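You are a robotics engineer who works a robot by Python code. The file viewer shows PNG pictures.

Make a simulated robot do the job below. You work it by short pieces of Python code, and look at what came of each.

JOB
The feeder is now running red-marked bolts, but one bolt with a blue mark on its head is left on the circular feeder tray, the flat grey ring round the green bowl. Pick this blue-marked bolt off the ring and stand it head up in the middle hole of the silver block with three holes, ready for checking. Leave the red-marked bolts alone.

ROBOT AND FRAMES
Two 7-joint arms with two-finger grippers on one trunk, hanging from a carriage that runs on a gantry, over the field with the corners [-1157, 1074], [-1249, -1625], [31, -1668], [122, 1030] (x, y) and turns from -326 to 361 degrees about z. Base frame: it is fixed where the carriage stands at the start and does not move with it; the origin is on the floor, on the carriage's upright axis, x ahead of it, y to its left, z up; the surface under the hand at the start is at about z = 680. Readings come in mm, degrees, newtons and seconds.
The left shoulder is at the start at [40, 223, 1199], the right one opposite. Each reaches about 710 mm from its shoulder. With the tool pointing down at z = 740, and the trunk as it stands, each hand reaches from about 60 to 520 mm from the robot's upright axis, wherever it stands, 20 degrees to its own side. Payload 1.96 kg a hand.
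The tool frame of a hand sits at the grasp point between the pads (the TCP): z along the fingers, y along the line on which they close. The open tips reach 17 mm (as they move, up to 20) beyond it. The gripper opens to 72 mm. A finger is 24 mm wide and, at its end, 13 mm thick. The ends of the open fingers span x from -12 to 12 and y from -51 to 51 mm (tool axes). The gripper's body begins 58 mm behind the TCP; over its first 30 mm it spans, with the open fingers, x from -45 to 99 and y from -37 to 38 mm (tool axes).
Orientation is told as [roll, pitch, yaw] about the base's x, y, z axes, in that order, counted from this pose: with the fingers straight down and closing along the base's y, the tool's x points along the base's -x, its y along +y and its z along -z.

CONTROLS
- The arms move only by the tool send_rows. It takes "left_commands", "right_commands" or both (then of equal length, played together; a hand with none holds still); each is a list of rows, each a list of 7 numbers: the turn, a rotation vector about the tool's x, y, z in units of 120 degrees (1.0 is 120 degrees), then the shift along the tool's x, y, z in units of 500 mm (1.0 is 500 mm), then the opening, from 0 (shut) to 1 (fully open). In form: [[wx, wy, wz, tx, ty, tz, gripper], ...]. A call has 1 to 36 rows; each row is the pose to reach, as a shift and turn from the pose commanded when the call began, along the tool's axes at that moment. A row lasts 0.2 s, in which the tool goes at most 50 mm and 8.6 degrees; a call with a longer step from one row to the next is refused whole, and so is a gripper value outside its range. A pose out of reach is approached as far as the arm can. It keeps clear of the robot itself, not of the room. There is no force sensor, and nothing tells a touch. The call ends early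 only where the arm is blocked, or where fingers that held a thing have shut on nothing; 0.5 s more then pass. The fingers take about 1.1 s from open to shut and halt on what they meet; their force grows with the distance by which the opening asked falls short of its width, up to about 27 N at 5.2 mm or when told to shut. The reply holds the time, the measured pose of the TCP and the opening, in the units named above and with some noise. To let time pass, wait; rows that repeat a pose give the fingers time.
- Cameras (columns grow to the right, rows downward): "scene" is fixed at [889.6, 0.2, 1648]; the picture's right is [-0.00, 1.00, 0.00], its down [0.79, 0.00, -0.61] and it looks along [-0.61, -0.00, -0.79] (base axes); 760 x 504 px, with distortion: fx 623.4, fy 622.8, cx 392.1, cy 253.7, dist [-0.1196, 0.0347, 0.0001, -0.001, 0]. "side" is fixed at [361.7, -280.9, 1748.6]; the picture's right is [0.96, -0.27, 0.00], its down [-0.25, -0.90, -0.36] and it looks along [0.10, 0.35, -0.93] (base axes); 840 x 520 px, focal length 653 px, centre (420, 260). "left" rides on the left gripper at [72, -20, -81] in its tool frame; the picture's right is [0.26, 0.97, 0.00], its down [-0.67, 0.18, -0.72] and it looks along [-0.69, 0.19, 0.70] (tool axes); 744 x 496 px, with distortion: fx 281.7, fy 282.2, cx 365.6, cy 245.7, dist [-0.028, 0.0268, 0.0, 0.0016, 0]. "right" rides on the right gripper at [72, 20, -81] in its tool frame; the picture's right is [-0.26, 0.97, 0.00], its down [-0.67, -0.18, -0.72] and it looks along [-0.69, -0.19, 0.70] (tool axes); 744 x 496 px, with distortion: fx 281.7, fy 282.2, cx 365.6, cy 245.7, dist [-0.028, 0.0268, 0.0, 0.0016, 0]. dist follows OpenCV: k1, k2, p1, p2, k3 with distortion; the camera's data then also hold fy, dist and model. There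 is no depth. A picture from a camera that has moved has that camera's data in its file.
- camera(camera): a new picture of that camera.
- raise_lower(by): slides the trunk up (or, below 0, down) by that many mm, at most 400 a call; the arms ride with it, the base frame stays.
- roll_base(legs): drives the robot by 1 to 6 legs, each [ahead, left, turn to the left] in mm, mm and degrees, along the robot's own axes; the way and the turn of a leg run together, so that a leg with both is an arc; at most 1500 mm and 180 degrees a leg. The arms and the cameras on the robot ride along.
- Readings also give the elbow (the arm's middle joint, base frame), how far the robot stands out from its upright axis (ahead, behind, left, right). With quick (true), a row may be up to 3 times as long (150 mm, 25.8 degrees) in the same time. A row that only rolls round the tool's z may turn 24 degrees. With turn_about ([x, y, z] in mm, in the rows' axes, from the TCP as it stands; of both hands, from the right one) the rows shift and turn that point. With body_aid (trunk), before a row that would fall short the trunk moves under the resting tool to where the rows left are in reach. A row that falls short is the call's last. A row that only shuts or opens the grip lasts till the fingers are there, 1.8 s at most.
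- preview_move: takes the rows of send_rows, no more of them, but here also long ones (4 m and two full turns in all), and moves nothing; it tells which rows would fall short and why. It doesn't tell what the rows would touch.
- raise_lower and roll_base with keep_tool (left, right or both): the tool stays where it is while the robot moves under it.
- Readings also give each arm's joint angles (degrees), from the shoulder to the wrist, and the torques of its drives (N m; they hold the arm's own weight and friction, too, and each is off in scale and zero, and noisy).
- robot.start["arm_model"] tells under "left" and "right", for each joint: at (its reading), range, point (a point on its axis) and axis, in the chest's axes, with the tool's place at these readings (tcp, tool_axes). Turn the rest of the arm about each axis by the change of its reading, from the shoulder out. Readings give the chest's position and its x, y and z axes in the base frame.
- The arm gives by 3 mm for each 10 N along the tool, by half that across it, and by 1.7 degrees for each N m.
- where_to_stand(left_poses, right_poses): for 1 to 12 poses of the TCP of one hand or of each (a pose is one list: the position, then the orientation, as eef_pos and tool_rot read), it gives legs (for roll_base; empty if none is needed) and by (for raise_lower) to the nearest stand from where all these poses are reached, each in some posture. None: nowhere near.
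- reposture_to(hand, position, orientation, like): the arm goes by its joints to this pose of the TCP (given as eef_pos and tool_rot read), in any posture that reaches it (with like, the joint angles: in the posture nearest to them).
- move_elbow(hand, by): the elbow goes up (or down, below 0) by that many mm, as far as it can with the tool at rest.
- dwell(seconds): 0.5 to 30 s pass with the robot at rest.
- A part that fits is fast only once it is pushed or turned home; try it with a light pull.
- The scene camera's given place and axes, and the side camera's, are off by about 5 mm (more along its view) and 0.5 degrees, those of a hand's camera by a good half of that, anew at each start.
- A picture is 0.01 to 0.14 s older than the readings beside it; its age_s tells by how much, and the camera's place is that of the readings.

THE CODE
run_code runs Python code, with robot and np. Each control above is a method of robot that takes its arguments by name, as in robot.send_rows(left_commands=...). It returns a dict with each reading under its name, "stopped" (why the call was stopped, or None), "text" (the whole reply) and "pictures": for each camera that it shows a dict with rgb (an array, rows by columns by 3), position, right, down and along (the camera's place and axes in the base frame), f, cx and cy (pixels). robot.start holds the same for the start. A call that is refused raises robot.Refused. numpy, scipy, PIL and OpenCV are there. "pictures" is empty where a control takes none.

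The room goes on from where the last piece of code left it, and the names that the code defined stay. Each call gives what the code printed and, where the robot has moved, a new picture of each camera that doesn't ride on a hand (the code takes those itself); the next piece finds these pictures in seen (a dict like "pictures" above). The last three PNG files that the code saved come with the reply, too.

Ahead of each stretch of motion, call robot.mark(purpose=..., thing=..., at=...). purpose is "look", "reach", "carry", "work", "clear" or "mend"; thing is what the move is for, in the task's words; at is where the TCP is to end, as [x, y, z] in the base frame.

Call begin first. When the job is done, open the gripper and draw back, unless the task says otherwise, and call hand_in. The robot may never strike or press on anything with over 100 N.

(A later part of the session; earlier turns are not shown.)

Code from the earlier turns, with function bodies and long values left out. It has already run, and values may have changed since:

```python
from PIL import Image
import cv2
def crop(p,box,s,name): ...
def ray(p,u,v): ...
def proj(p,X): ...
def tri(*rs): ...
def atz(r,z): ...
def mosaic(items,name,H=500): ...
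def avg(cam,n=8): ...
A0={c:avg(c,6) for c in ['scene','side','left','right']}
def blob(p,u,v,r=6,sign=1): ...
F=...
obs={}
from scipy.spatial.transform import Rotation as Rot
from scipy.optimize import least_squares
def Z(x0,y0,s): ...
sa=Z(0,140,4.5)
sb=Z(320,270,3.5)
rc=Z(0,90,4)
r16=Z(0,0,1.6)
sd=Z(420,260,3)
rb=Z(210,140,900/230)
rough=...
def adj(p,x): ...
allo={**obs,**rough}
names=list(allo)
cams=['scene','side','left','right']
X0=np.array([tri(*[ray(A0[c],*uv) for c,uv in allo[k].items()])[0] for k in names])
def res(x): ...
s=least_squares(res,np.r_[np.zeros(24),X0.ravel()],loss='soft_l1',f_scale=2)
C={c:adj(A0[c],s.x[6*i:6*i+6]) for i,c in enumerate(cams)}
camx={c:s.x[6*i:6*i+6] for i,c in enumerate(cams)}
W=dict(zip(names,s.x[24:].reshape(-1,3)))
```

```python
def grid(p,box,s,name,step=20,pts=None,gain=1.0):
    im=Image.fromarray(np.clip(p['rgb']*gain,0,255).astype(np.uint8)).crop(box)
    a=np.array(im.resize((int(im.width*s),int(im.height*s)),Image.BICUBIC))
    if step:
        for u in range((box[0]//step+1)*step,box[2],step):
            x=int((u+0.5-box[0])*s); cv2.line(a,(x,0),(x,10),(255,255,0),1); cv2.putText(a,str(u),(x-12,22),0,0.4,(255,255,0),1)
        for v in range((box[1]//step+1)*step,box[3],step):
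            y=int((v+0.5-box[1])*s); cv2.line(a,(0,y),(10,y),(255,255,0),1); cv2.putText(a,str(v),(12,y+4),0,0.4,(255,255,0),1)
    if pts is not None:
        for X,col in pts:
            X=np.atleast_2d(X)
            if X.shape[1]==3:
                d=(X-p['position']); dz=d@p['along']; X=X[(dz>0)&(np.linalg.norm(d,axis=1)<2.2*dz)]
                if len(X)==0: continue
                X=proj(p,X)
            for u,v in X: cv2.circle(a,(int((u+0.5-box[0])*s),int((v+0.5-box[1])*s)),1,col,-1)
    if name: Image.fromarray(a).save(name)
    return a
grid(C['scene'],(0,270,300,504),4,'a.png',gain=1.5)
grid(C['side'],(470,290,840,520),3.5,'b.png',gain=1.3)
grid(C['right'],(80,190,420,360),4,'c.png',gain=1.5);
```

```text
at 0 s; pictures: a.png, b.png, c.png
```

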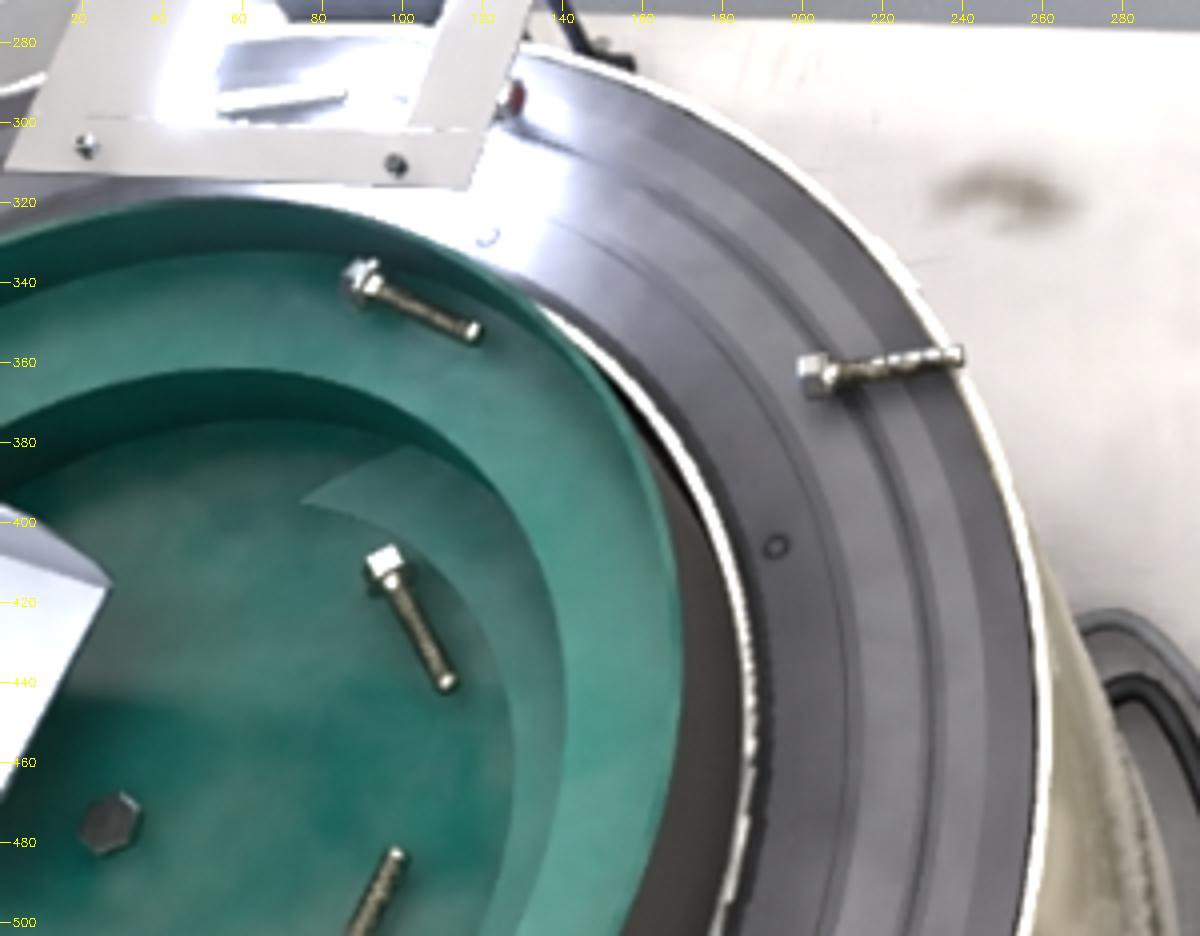

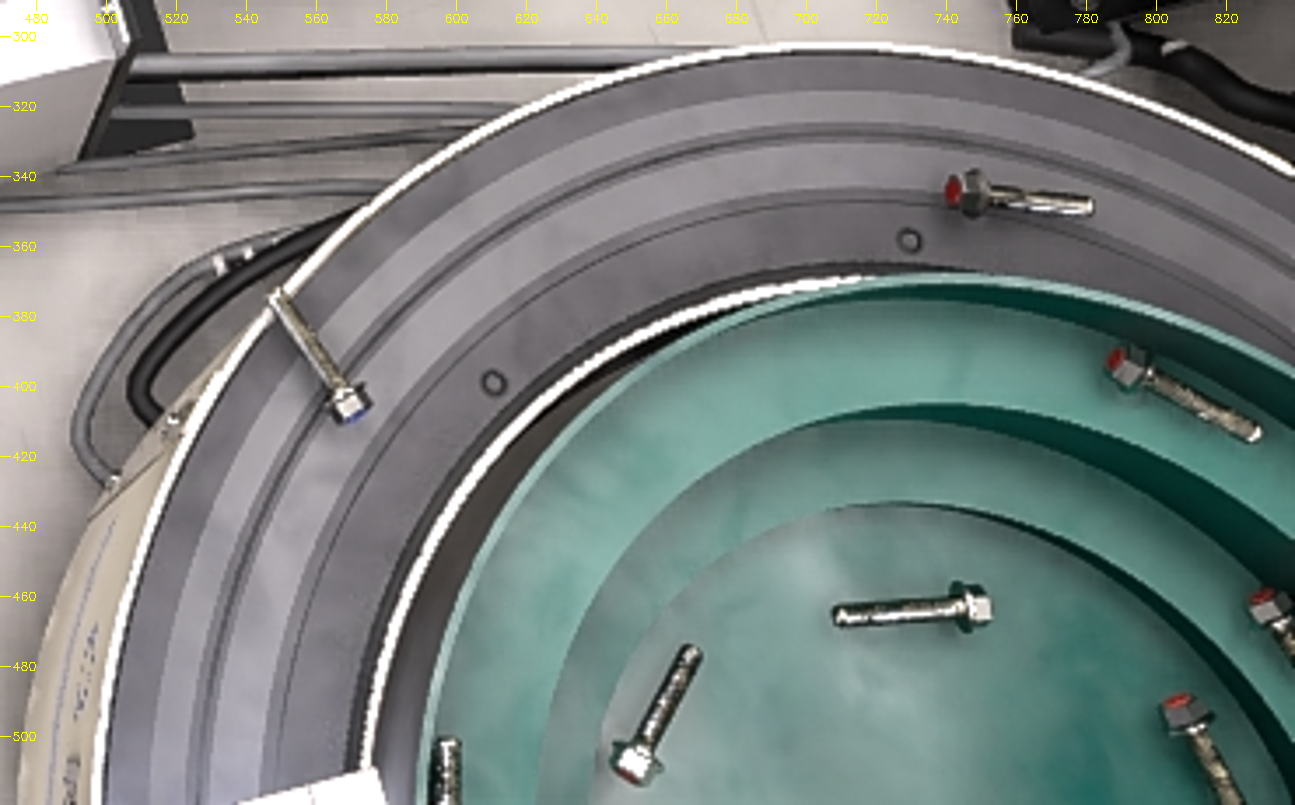

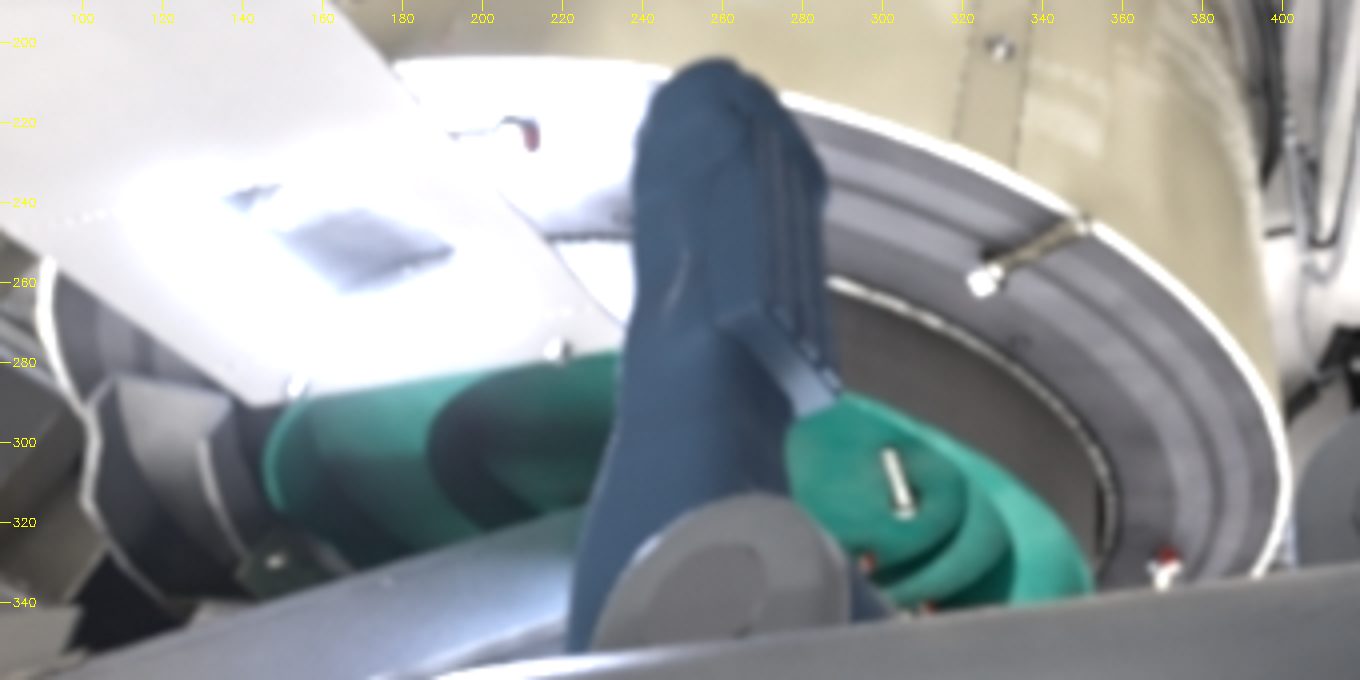

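```python
a_=Z(0,270,4); b_=Z(470,290,3.5); c_=Z(80,190,4)
def fitcirc(d):
    rs=[ray(C[c],*f(*uv)) for c,f,l in d for uv in l]
    def r(x): return [np.linalg.norm(atz(q,x[2])[:2]-x[:2])-x[3] for q in rs]
    s=least_squares(r,[660,-400,990,200]); return s.x,np.round(s.fun,1)
print('outer',fitcirc([('scene',a_,[(600,62),(750,130),(880,247),(1000,462),(1043,700),(1028,900)]),('side',b_,[(97,750),(150,520),(380,200),(620,78),(850,46),(1200,126)]),('right',c_,[(550,61),(900,132),(1200,320),(1285,480)])]))
print('inner',fitcirc([('scene',a_,[(600,358),(700,500),(750,700),(728,900)]),('side',b_,[(370,730),(430,545),(600,358),(800,287)]),('right',c_,[(900,308),(1040,388),(1108,490)])]))
print('rim',fitcirc([('scene',a_,[(60,219),(240,196),(450,248),(600,372),(670,550),(680,700),(640,890)]),('side',b_,[(422,720),(480,535),(620,380),(800,290),(950,272),(1200,333)]),('right',c_,[(860,397),(970,448),(1060,520),(1092,585)])]))
print('groove',fitcirc([('scene',a_,[(700,228),(800,325),(900,520),(930,700),(920,880)]),('side',b_,[(208,700),(270,500),(450,280),(650,165),(860,132),(1150,192)])]))
print('screw',tri(ray(C['scene'],*a_(777,546)),ray(C['side'],*b_(494,383)),ray(C['right'],*c_(1016,343))))
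print('hex',atz(ray(C['scene'],*a_(110,823)),970))
print('chute',[atz(ray(C['scene'],*a_(112,585)),z) for z in (1030,1060,1100,1150)])
grid(C['right'],(0,280,260,496),4,'c.png',gain=1.5,pts=[(np.array([atz(ray(C['scene'],*a_(112,585)),z) for z in range(1020,1200,10)]),(255,0,0))]);
```

```text
outer (array([ 690.6 , -414.67,  979.62,  270.35]), array([-1. ,  0.9,  0.3, -0. ,  0.3,  0.5, -0.3,  0.1,  0.2, -0.6,  0. ,
       -0.1,  0.2,  0.8, -2. ,  0.6]))
inner (array([ 692.95, -414.05,  977.87,  187.74]), array([-0.2, -0.8,  0.5,  1. ,  0.5,  0.5,  0.2, -0.9, -1. ,  0.6, -0.5]))
rim (array([ 691.13, -408.49, 1019.61,  176.12]), array([-1.5, -0.2, -0.3,  0.4, -1.1, -0.8, -0.6,  2.2,  2.3, -0.8, -0.2,
        0.9,  1.9,  0.9, -0.5, -1.3, -1.2]))
groove (array([ 695.14, -419.26,  974.1 ,  243.47]), array([ 0.1,  0.4,  0.1, -0. ,  0.3, -0.2,  0.4, -1.6,  0.3,  0.6, -0.4]))
screw (array([ 606.37, -231.34,  978.58]), [np.float64(0.93), np.float64(0.39), np.float64(1.25)])
hex [ 692.05 -410.74  970.  ]
chute [array([ 645.32, -395.83, 1030.  ]), array([ 657.42, -376.75, 1060.  ]), array([ 673.57, -351.3 , 1100.  ]), array([ 693.75, -319.49, 1150.  ])]
at 0 s; pictures: c.png
```

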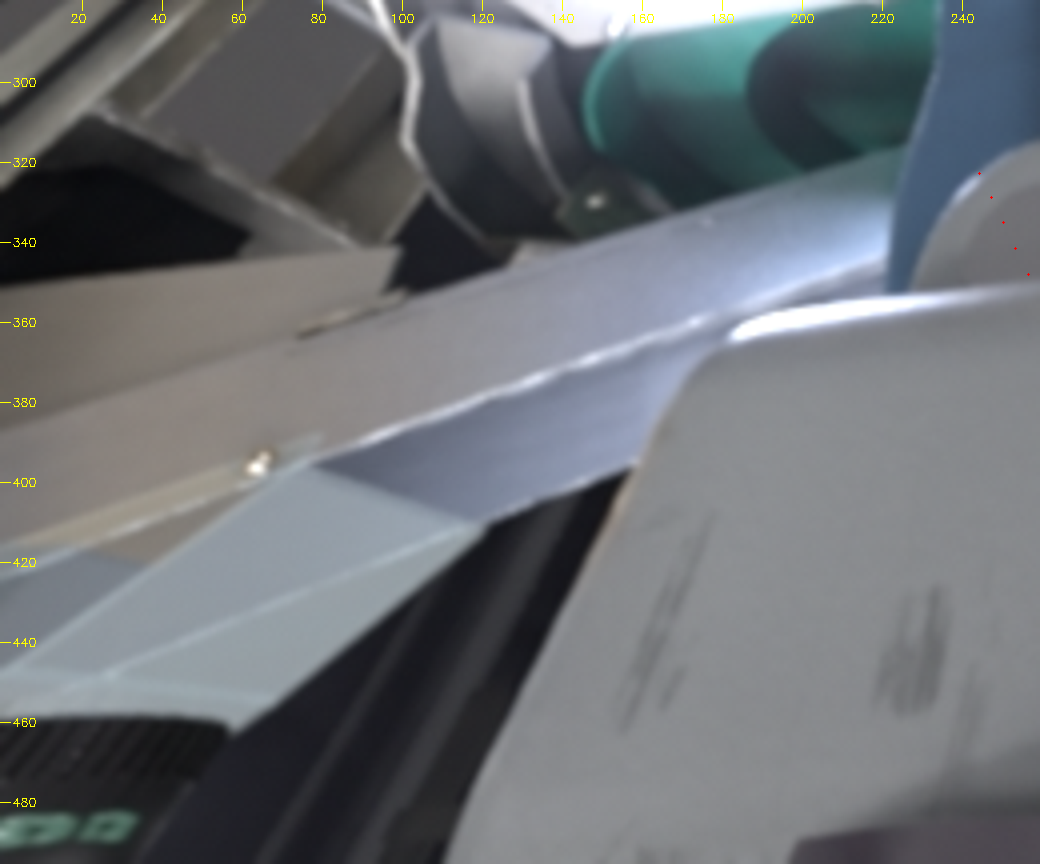

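```python
def atx(r,x):
    o,d=r;return o+d*(x-o[0])/d[0]
for uv in [(268,117.3),(297,117.3),(263,90),(295,90)]:
    print('box',atx(ray(C['scene'],*uv),349.8+45)-np.array([349.8,-113.5,1171.5]))
for uv in [(25,165),(10,180),(10,127),(0,140)]: print('lens',atx(ray(C['scene'],*uv),460))
for uv in [(57,465),(30,459),(40,495)]: print('lensR',atx(ray(C['right'],*uv),460))
mosaic([(C['scene'],(0,0,160,220)),(C['scene'],(560,40,730,240))],'a.png',900)
# fence
for uv in [(668,350),(700,503)]: print('fence',atz(ray(C['scene'],*uv),700))
print(atz(ray(C['side'],318,98),690))
```

```text
box [ 45.   -16.38  55.2 ]
box [45.   13.9  54.95]
box [ 45.   -16.09  90.54]
box [45.   15.94 90.2 ]
lens [ 460.   -370.88 1225.17]
lens [ 460.   -397.77 1203.85]
lens [ 460.   -362.41 1275.58]
lens [ 460.   -380.78 1259.46]
lensR [ 460.   -358.42 1226.04]
lensR [ 460.   -386.06 1220.64]
lensR [ 460.   -355.3  1239.67]
fence [383.54 485.23 700.  ]
fence [649.11 470.4  700.  ]
[371.74 468.65 690.  ]
at 0 s; pictures: a.png
```

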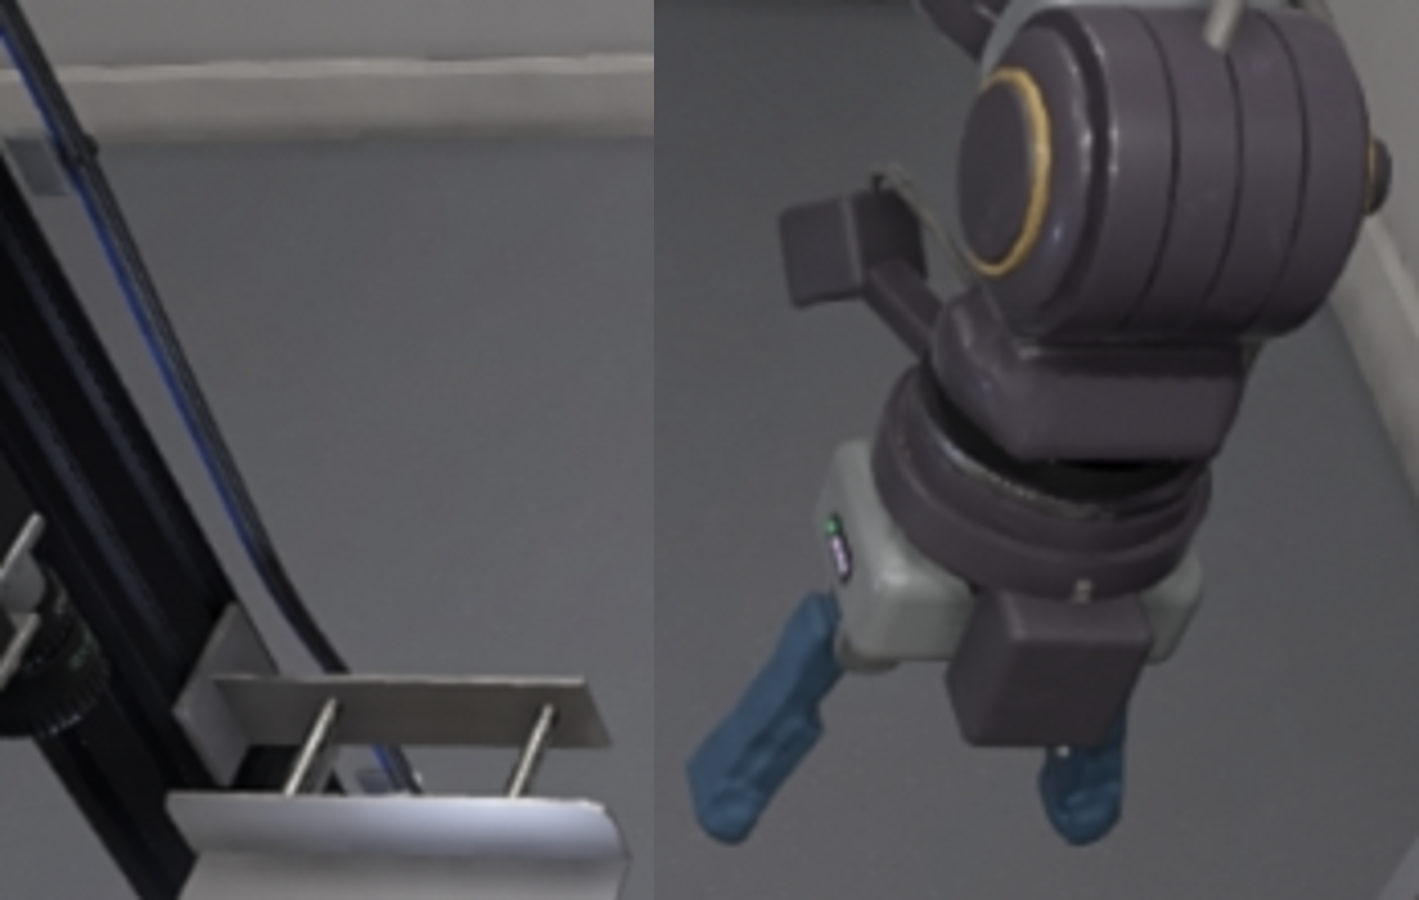

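```python
AM=robot.start['arm_model']['right']
def fk(q,chest=np.zeros(3)):
    R=np.eye(3);t=np.zeros(3);pts=[]
    for i in range(7):
        p=np.array(AM['point'][i]);a=np.array(AM['axis'][i])
        pts.append(R@p+t+chest)
        Ri=Rot.from_rotvec(a*np.radians(q[i]-AM['at'][i])).as_matrix()
        t=R@(p-Ri@p)+t;R=R@Ri
    return R@np.array(AM['tcp'])+t+chest,R@np.array(AM['tool_axes']).T,np.array(pts)
lo,hi=np.array(AM['range']).T
def ik(p,R,q0,chest):
    def r(q):
        pp,RR,_=fk(q,chest)
        return np.r_[pp-p,200*Rot.from_matrix(RR@R.T).as_rotvec(),0.01*(q-q0)]
    s=least_squares(r,np.clip(q0,lo+3.1,hi-3.1),bounds=(lo+3,hi-3)); return s.x,np.linalg.norm(s.fun[:6])
R0=np.diag([-1.,1,-1])
def Rof(rpy): return Rot.from_euler('xyz',rpy,degrees=True).as_matrix()@R0
def rpyof(R): return Rot.from_matrix(R@R0.T).as_euler('xyz',degrees=True)
def Rgrasp(yaw,b):
    d=np.array([np.cos(np.radians(yaw)),np.sin(np.radians(yaw)),0]);up=np.array([0,0,1.]);b=np.radians(b)
    z=d*np.sin(b)-up*np.cos(b);x=d*np.cos(b)+up*np.sin(b)
    return np.c_[x,np.cross(z,x),z]
def Rplace(psi,th): return Rgrasp(psi+180,-th)
d=W['btip']-W['bhead']; byaw=np.degrees(np.arctan2(d[1],d[0])); print(byaw)
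Rg=Rgrasp(byaw,30)
def interp(p0,Ra,p1,Rb,n):
    w=Rot.from_matrix(Ra.T@Rb).as_rotvec()
    return [(p0+(p1-p0)*t,Ra@Rot.from_rotvec(w*t).as_matrix()) for t in np.arange(1,n+1)/n]
for base in [(70,100),(50,90),(70,70)]:
  for psi in (88,65):
    ch=np.array([*base,1199.2]); q=np.array(AM['at'])
    p,R,_=fk(q,ch); print('base',base,psi)
    Rp=Rplace(psi,52)
    Rmid=Rgrasp(180,0)
    for nm,p1,R1,dz in [('pre',np.array([560,-240,1080.]),Rg,0),('g',np.array([557,-230,999.]),Rg,0),('up',np.array([545,-200,1050.]),Rg,0),('mid',np.array([500,50,1040.]),Rot.from_rotvec([0.6,0,0]).as_matrix()@Rmid,0),('over',np.array([469,285,960.]),Rp,0),('pl',np.array([469,288,735.]),Rp,-150)]:
        for pp,RR in interp(p,R,p1,R1,6): q,e=ik(pp,RR,q,ch+[0,0,dz])
        p,R=p1,R1; pts=fk(q,ch+[0,0,dz])[2]
        print(' ',nm,np.round(q),round(e,1),'elbow',pts[3].round(),'wrist',pts[5].round())
print(robot.where_to_stand(right_poses=[[557,-230,999,*rpyof(Rg)],[469,288,735,*rpyof(Rplace(88,52))]])['text'])
```

```text
104.0611895975927
base (70, 100) 88
  pre [116.  26.  16.  39.  32. -91.  31.] 0.0 elbow [ 335. -231. 1278.] wrist [ 581. -324. 1230.]
  g [107.  29.  24.  44.  32. -79.  29.] 0.0 elbow [ 340. -240. 1244.] wrist [ 578. -314. 1149.]
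  up [120.  30.  26.  57.  40. -75.  30.] 0.0 elbow [ 324. -243. 1292.] wrist [ 566. -284. 1200.]
  mid [124.  23.  43.  96.  16. -34.  -0.] 0.0 elbow [ 326. -207. 1320.] wrist [ 500.  -48. 1183.]
  over [102. -14.  38.  71. -15. -13. -65.] 0.0 elbow [ 357.  -41. 1231.] wrist [ 464.  149. 1067.]
  pl [ 87. -18.  34.  57. -16. -14. -71.] 0.0 elbow [ 352.  -28. 1013.] wrist [464. 152. 842.]
base (70, 100) 65
  pre [116.  26.  16.  39.  32. -91.  31.] 0.0 elbow [ 335. -231. 1278.] wrist [ 581. -324. 1230.]
  g [107.  29.  24.  44.  32. -79.  29.] 0.0 elbow [ 340. -240. 1244.] wrist [ 578. -314. 1149.]
  up [120.  30.  26.  57.  40. -75.  30.] 0.0 elbow [ 324. -243. 1292.] wrist [ 566. -284. 1200.]
  mid [124.  23.  43.  96.  16. -34.  -0.] 0.0 elbow [ 326. -207. 1320.] wrist [ 500.  -48. 1183.]
  over [109. -18.  40.  84.  -3.  13. -46.] 0.0 elbow [ 345.  -23. 1259.] wrist [ 411.  161. 1066.]
  pl [ 92. -20.  36.  72.  -5.  14. -55.] 0.0 elbow [ 350.  -18. 1037.] wrist [411. 164. 841.]
base (50, 90) 88
  pre [108.  23.  17.  26.  23. -97.  39.] 0.0 elbow [ 329. -227. 1250.] wrist [ 581. -324. 1230.]
  g [101.  25.  23.  32.  25. -85.  36.] 0.0 elbow [ 332. -232. 1222.] wrist [ 578. -314. 1149.]
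  up [115.  26.  25.  49.  35. -80.  34.] 0.0 elbow [ 317. -236. 1279.] wrist [ 566. -284. 1200.]
  mid [122.  18.  41.  89.  12. -38.   2.] 0.0 elbow [ 315. -197. 1318.] wrist [ 500.  -48. 1183.]
  over [100. -18.  34.  61. -18. -18. -61.] 0.0 elbow [ 333.  -36. 1217.] wrist [ 464.  149. 1067.]
  pl [ 82. -20.  36.  45. -13. -22. -73.] 0.0 elbow [323. -28. 992.] wrist [464. 152. 842.]
base (50, 90) 65
  pre [108.  23.  17.  26.  23. -97.  39.] 0.0 elbow [ 329. -227. 1250.] wrist [ 581. -324. 1230.]
  g [101.  25.  23.  32.  25. -85.  36.] 0.0 elbow [ 332. -232. 1222.] wrist [ 578. -314. 1149.]
  up [115.  26.  25.  49.  35. -80.  34.] 0.0 elbow [ 317. -236. 1279.] wrist [ 566. -284. 1200.]
  mid [122.  18.  41.  89.  12. -38.   2.] 0.0 elbow [ 315. -197. 1318.] wrist [ 500.  -48. 1183.]
  over [107. -20.  39.  76.  -3.   8. -46.] 0.0 elbow [ 325.  -27. 1247.] wrist [ 411.  161. 1066.]
  pl [ 88. -20.  40.  63.  -2.   8. -59.] 0.0 elbow [ 328.  -27. 1020.] wrist [411. 164. 841.]
base (70, 70) 88
  pre [119.  26.  20.  47.  36. -86.  31.] 0.0 elbow [ 332. -257. 1291.] wrist [ 581. -324. 1230.]
  g [110.  29.  28.  50.  35. -74.  31.] 0.0 elbow [ 339. -267. 1255.] wrist [ 578. -314. 1149.]
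  up [120.  30.  30.  62.  41. -71.  33.] 0.0 elbow [ 323. -270. 1296.] wrist [ 566. -284. 1200.]
  mid [122.  19.  47.  94.  17. -33.   2.] 0.0 elbow [ 335. -218. 1317.] wrist [ 500.  -48. 1183.]
  over [100. -20.  38.  63. -13. -15. -63.] 0.0 elbow [ 349.  -47. 1218.] wrist [ 464.  149. 1067.]
  pl [ 80. -20.  46.  47.  -3. -19. -82.] 0.0 elbow [341. -45. 989.] wrist [464. 152. 842.]
base (70, 70) 65
  pre [119.  26.  20.  47.  36. -86.  31.] 0.0 elbow [ 332. -257. 1291.] wrist [ 581. -324. 1230.]
  g [110.  29.  28.  50.  35. -74.  31.] 0.0 elbow [ 339. -267. 1255.] wrist [ 578. -314. 1149.]
  up [120.  30.  30.  62.  41. -71.  33.] 0.0 elbow [ 323. -270. 1296.] wrist [ 566. -284. 1200.]
  mid [122.  19.  47.  94.  17. -33.   2.] 0.0 elbow [ 335. -218. 1317.] wrist [ 500.  -48. 1183.]
  over [103. -20.  47.  76.   5.  10. -50.] 0.0 elbow [ 346.  -44. 1236.] wrist [ 411.  161. 1066.]
  pl [ 84. -20.  48.  63.   4.  11. -65.] 0.0 elbow [ 345.  -44. 1007.] wrist [411. 164. 842.]
legs: [[87.1, 84.8, 0.0], [0.0, 0.0, 30.0]]
by: -100.0
at 0 s; pictures: scene, side
```

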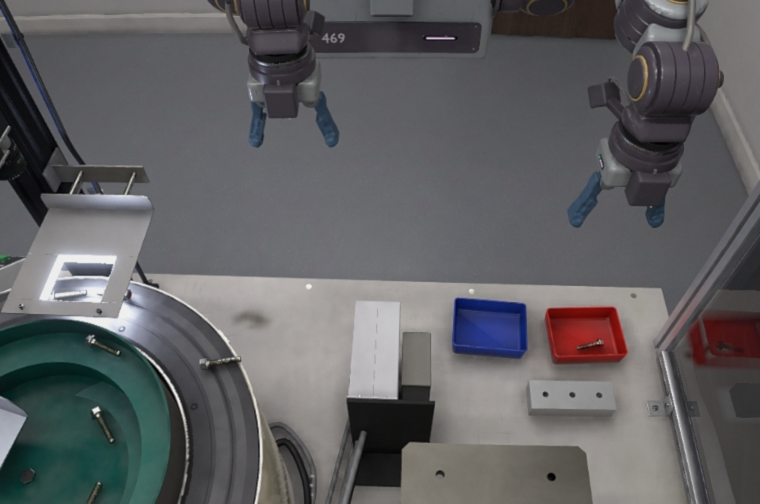

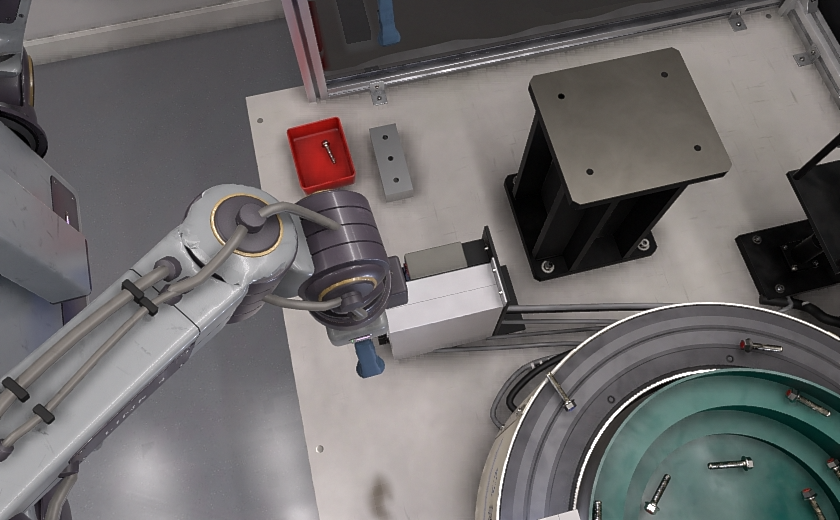

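```python
robot.mark(purpose='reach',thing='blue-marked bolt',at=[557,-230,999])
r=robot.roll_base(legs=[[72,110,0]])
print(r['text'])
ps=[robot.camera(camera='right')['pictures']['right'] for _ in range(5)]
for p in ps: print(p['position'],np.round(p['along']*1000,1),np.round(p['right']*1000,1))
```

```text
clock: 1.5
left_eef_pos: [530.9, 352.1, 1161.6]
left_tool_rot: [0.0, 0.0, 0.0]
left_finger_gap: 72.1
left_joint angles: [149.6, 1.1, -2.7, 81.7, -1.1, -67.9, -1.9]
left_joint torques: [12.85, -0.76, -0.87, -4.84, -0.05, 0.16, 0.1]
left_elbow: [265.2, 339.7, 1410.9]
right_eef_pos: [421.6, -5.2, 1172.1]
right_tool_rot: [0.0, -0.1, 0.0]
right_finger_gap: 72.1
right_joint angles: [162.6, 8.3, 37.3, 106.3, 35.2, -59.6, 3.3]
right_joint torques: [8.33, 2.21, 1.89, -4.89, -0.01, 0.07, 0.0]
right_elbow: [208.8, -134.0, 1440.9]
trunk travel left (down, up): [-522.0, 318.0]
robot x, y, heading: [70.6, 106.9, 0.0]
stands out: [504.0, 94.0, 294.0, 305.0]
chest position: [70.0, 110.9, 1199.5]
chest axes: [[1.0, 0.0002, 0.0001], [-0.0002, 1.0, 0.0002], [-0.0001, -0.0002, 1.0]]
[ 350.6   15.7 1253.8] [ 691.  -188.6 -697.8] [262.3 965.   -1. ]
[ 350.6   15.7 1253.8] [ 691.  -188.6 -697.8] [262.3 965.   -1. ]
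[ 350.6   15.7 1253.8] [ 691.  -188.6 -697.8] [262.3 965.   -1. ]
[ 350.6   15.7 1253.8] [ 691.  -188.6 -697.8] [262.3 965.   -1. ]
[ 350.6   15.7 1253.8] [ 691.  -188.6 -697.8] [262.3 965.   -1. ]
at 2 s; pictures: scene, side
```

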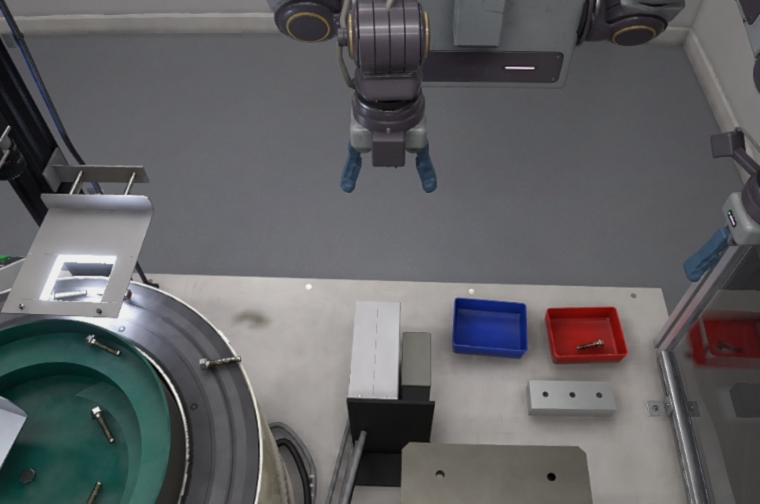

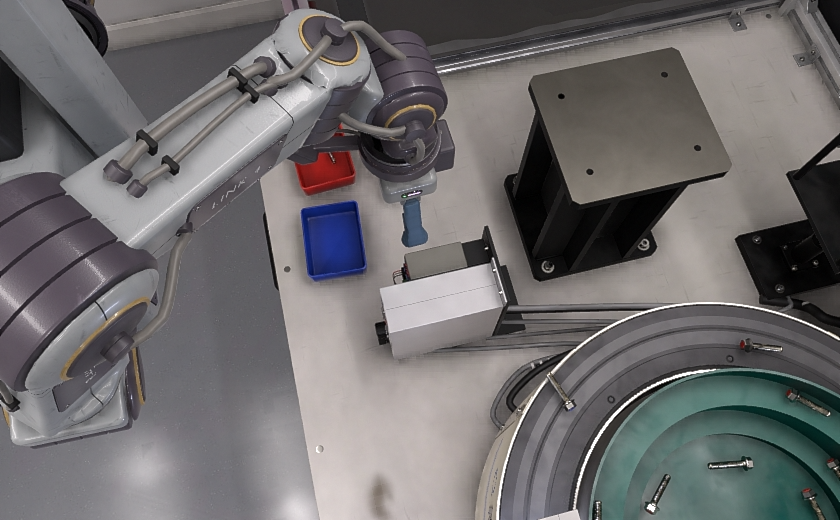

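```python
A1={c:avg(c,5) for c in ['scene','side','left','right']}
chest=np.array([71.,109.3,1199.3])
cmd={'p':np.array([421.4,-4.8,1172.3]),'R':Rof([0,-0.05,0]),'g':1.0}
def torows(poses):
    return [[*(Rot.from_matrix(cmd['R'].T@R).as_rotvec(degrees=True)/120),*(cmd['R'].T@(p-cmd['p'])/500),float(g)] for p,R,g in poses]
def ease(t): return 0.5*t+0.5*(3*t*t-2*t**3)
def line(p1,R1,g1,n,via=None):
    w=Rot.from_matrix(cmd['R'].T@R1).as_rotvec(); out=[]; p0=cmd['p']; p1=np.array(p1,float)
    v=(p0+p1)/2 if via is None else np.array(via,float)
    for t in ease(np.arange(1,n+1)/n):
        out.append(((1-t)**2*p0+2*t*(1-t)*v+t*t*p1,cmd['R']@Rot.from_rotvec(w*t).as_matrix(),cmd['g']+(g1-cmd['g'])*t))
    return out
LOG=[]
def go(poses,**kw):
    r=robot.send_rows(right_commands=[[float(x) for x in row] for row in torows(poses)],**kw)
    cmd['p'],cmd['R'],cmd['g']=poses[-1]
    print('stopped',r['stopped'],'t',r['clock'],'\ncmd',cmd['p'],rpyof(cmd['R']),'\nread',r['right_eef_pos'],r['right_tool_rot'],'gap',r['right_finger_gap'],'\nq',r['right_joint angles'],'tau',r['right_joint torques'],'elbow',r['right_elbow'],'chest',r['chest position'])
    LOG.append((dict(cmd),{k:v for k,v in r.items() if k!='pictures'}))
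    return r
poses=line([547,-190,1062],Rg,0.5,11,via=[510,-110,1140])
print(robot.preview_move(right_commands=[[float(x) for x in row] for row in torows(poses)])['text'])
mosaic([(A1['side'],(370,150,470,260)),(A1['scene'],(330,110,450,200))],'a.png',700)
crop(A1['right'],(0,0,744,496),1.6,'b.png')
crop(A1['left'],(0,0,744,496),1.6,'c.png')
print('bluebin',tri(ray(C['scene'],*sb(722,280)),ray(C['side'],356,202)),tri(ray(C['scene'],*sb(466,260)),ray(C['side'],364,272)))
```

```text
every row is in reach
bluebin (array([388.41, 226.11, 714.3 ]), [np.float64(1.61), np.float64(1.61)]) (array([370.37, 102.1 , 701.75]), [np.float64(2.6), np.float64(2.6)])
at 2 s; pictures: scene, side, a.png, b.png, c.png
```

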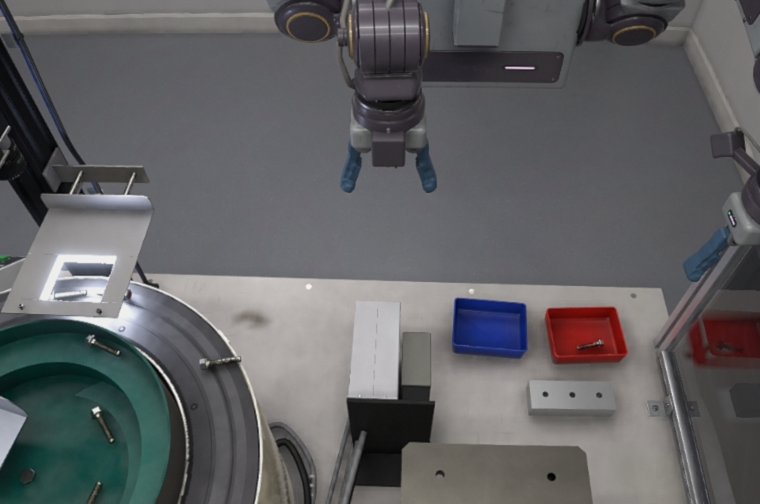

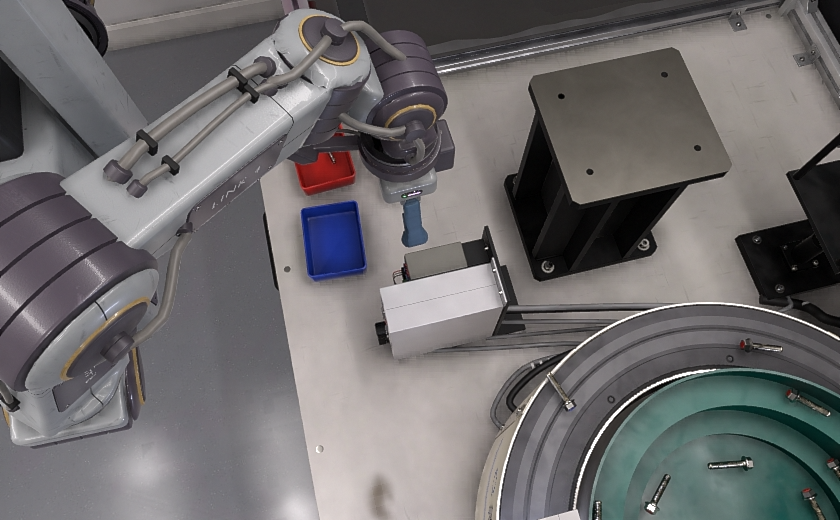

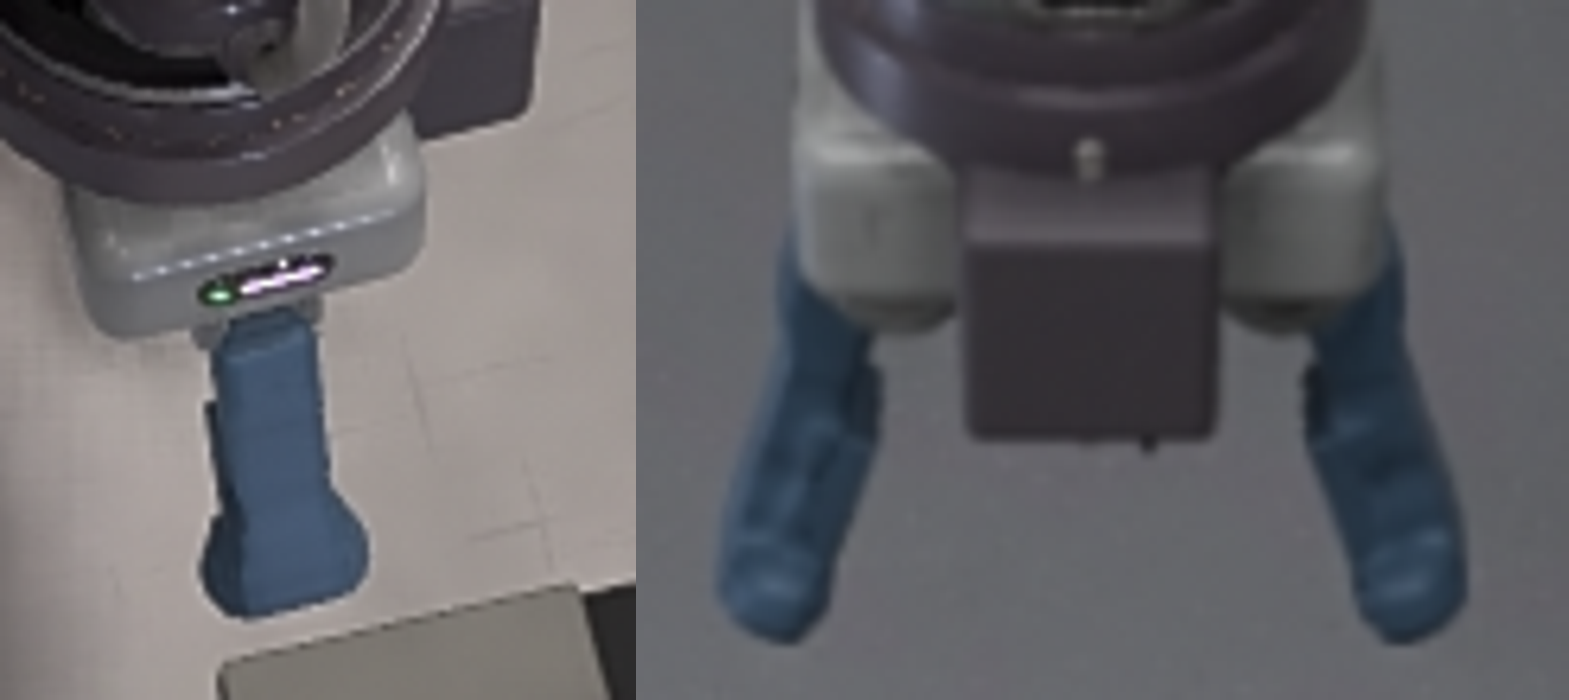

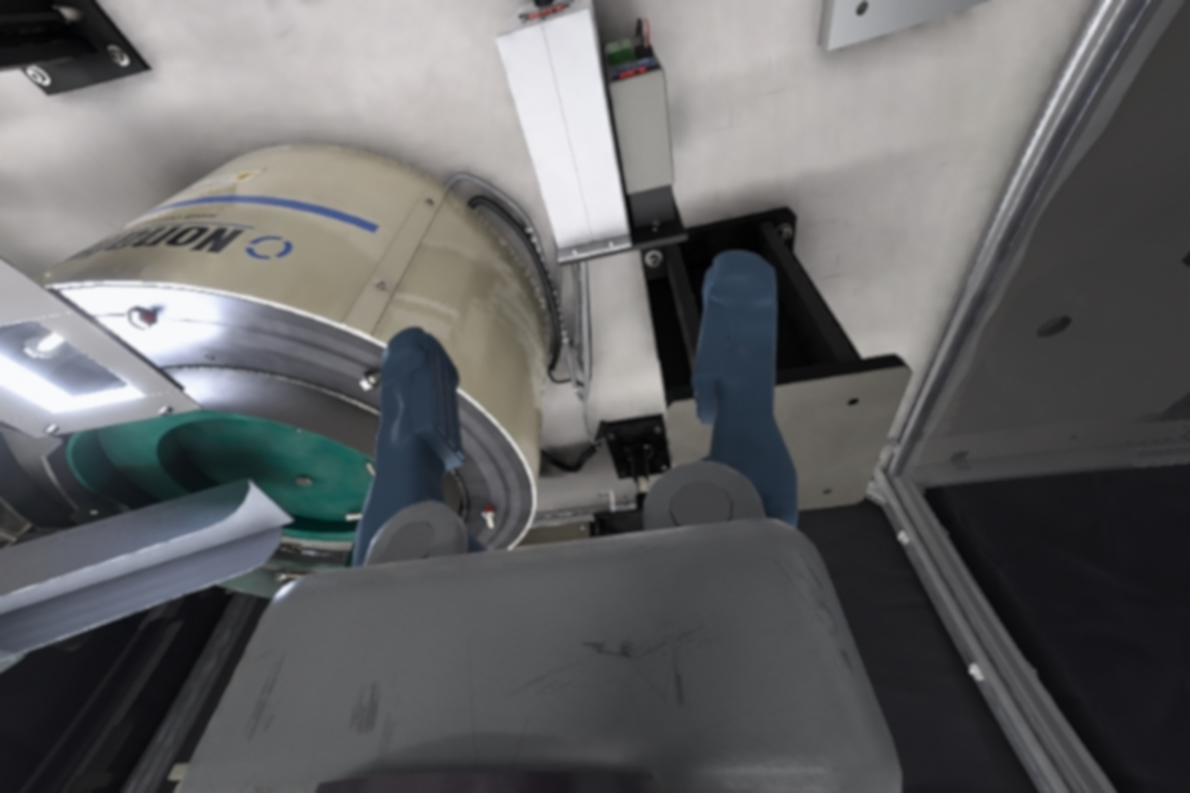

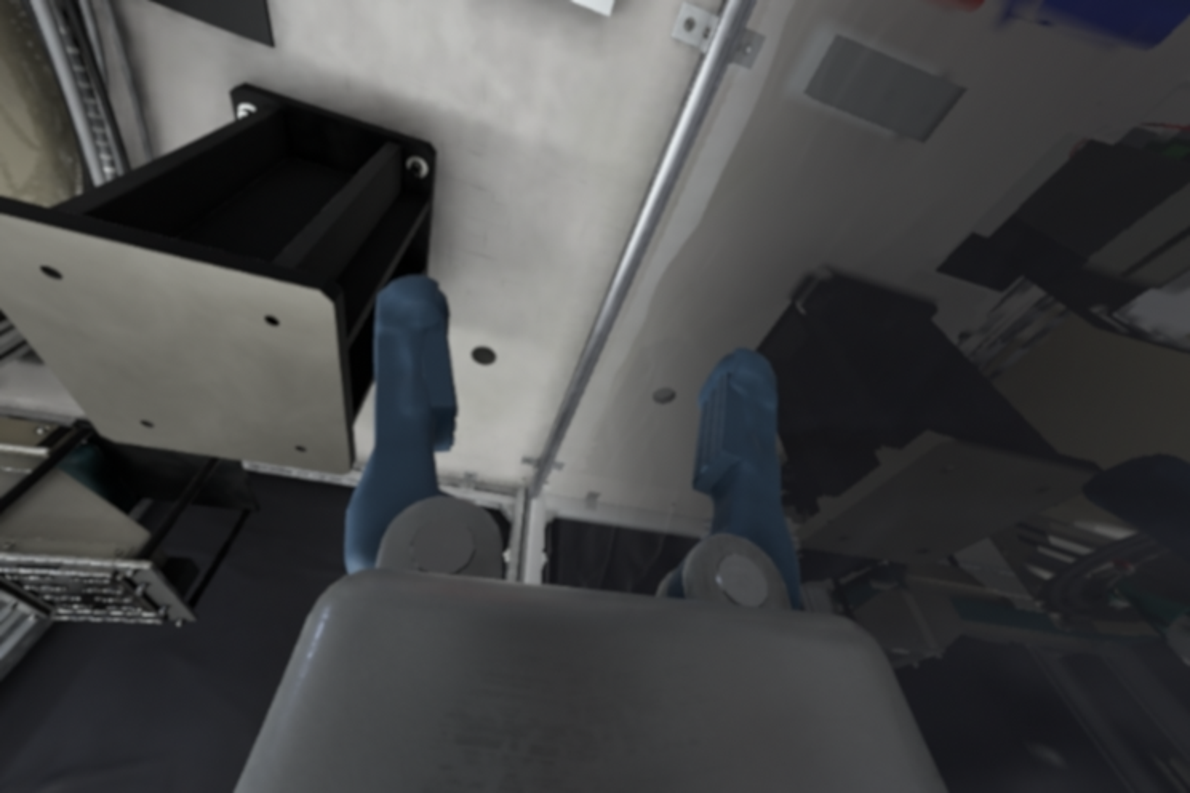

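```python
print('chute',tri(ray(C['scene'],*a_(112,585)),ray(adj(A1['right'],camx['right']),*r16(250,481))))
robot.mark(purpose='reach',thing='blue-marked bolt',at=[557,-230,999])
r=go(poses)
A2={c:avg(c,6) for c in ['scene','side','right']}; A2['cmd']=dict(cmd); A2['r']=r
crop(A2['right'],(0,0,744,496),1.8,'b.png')
crop(A2['scene'],(80,220,300,400),5,'a.png')
```

```text
chute (array([ 635.08, -411.97, 1004.5 ]), [np.float64(0.08), np.float64(0.08)])
Traceback (most recent call last):
  File "code12", line 4, in <module>
    r=go(poses)
  File "code11", line 16, in go
    r=robot.send_rows(right_commands=[[float(x) for x in row] for row in torows(poses)],**kw)
Refused: row 5 steps farther than a row can; nothing moved
at 2 s; pictures: scene, side
```

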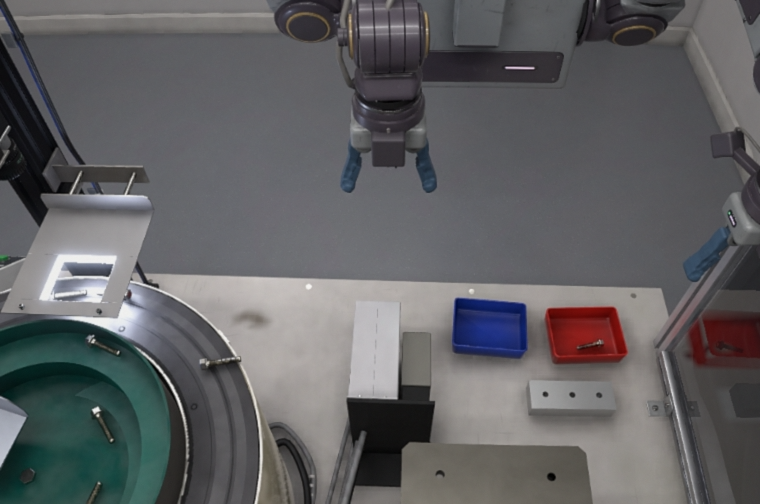

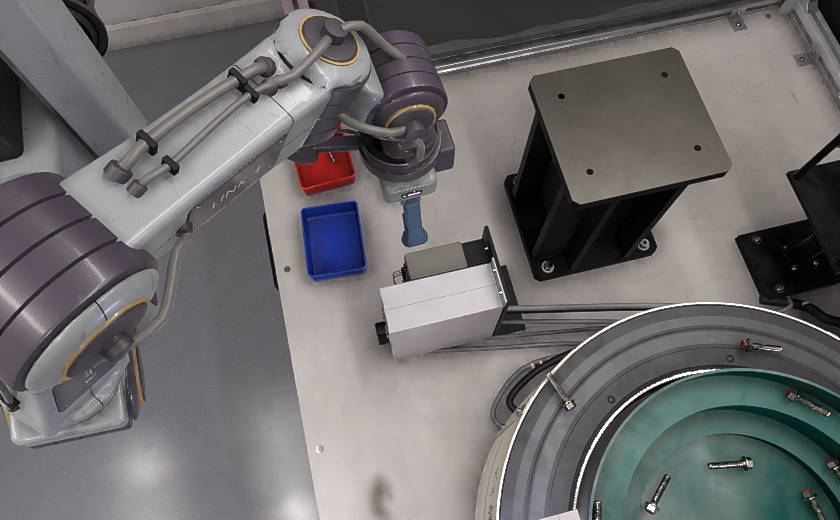

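```python
poses=line([547,-190,1062],Rg,0.5,13,via=[510,-110,1140])
robot.mark(purpose='reach',thing='blue-marked bolt',at=[557,-230,999])
r=go(poses)
A2={c:avg(c,6) for c in ['scene','side','right']}; A2['cmd']=dict(cmd); A2['r']=r
crop(A2['right'],(0,0,744,496),1.8,'b.png')
crop(A2['scene'],(80,220,300,400),5,'a.png')
```

```text
stopped None t 4.9 
cmd [ 547. -190. 1062.] [  0.    30.   -75.94] 
read [545.7, -187.4, 1059.8] [0.0, 29.9, -76.0] gap 35.1 
q [121.4, 29.7, 24.7, 57.6, 39.4, -76.4, 30.5] tau [14.33, -2.42, 3.34, -3.65, -0.24, -0.28, 0.02] elbow [323.8, -232.7, 1302.1] chest [70.1, 111.2, 1199.5]
at 5 s; pictures: scene, side, b.png, a.png
```

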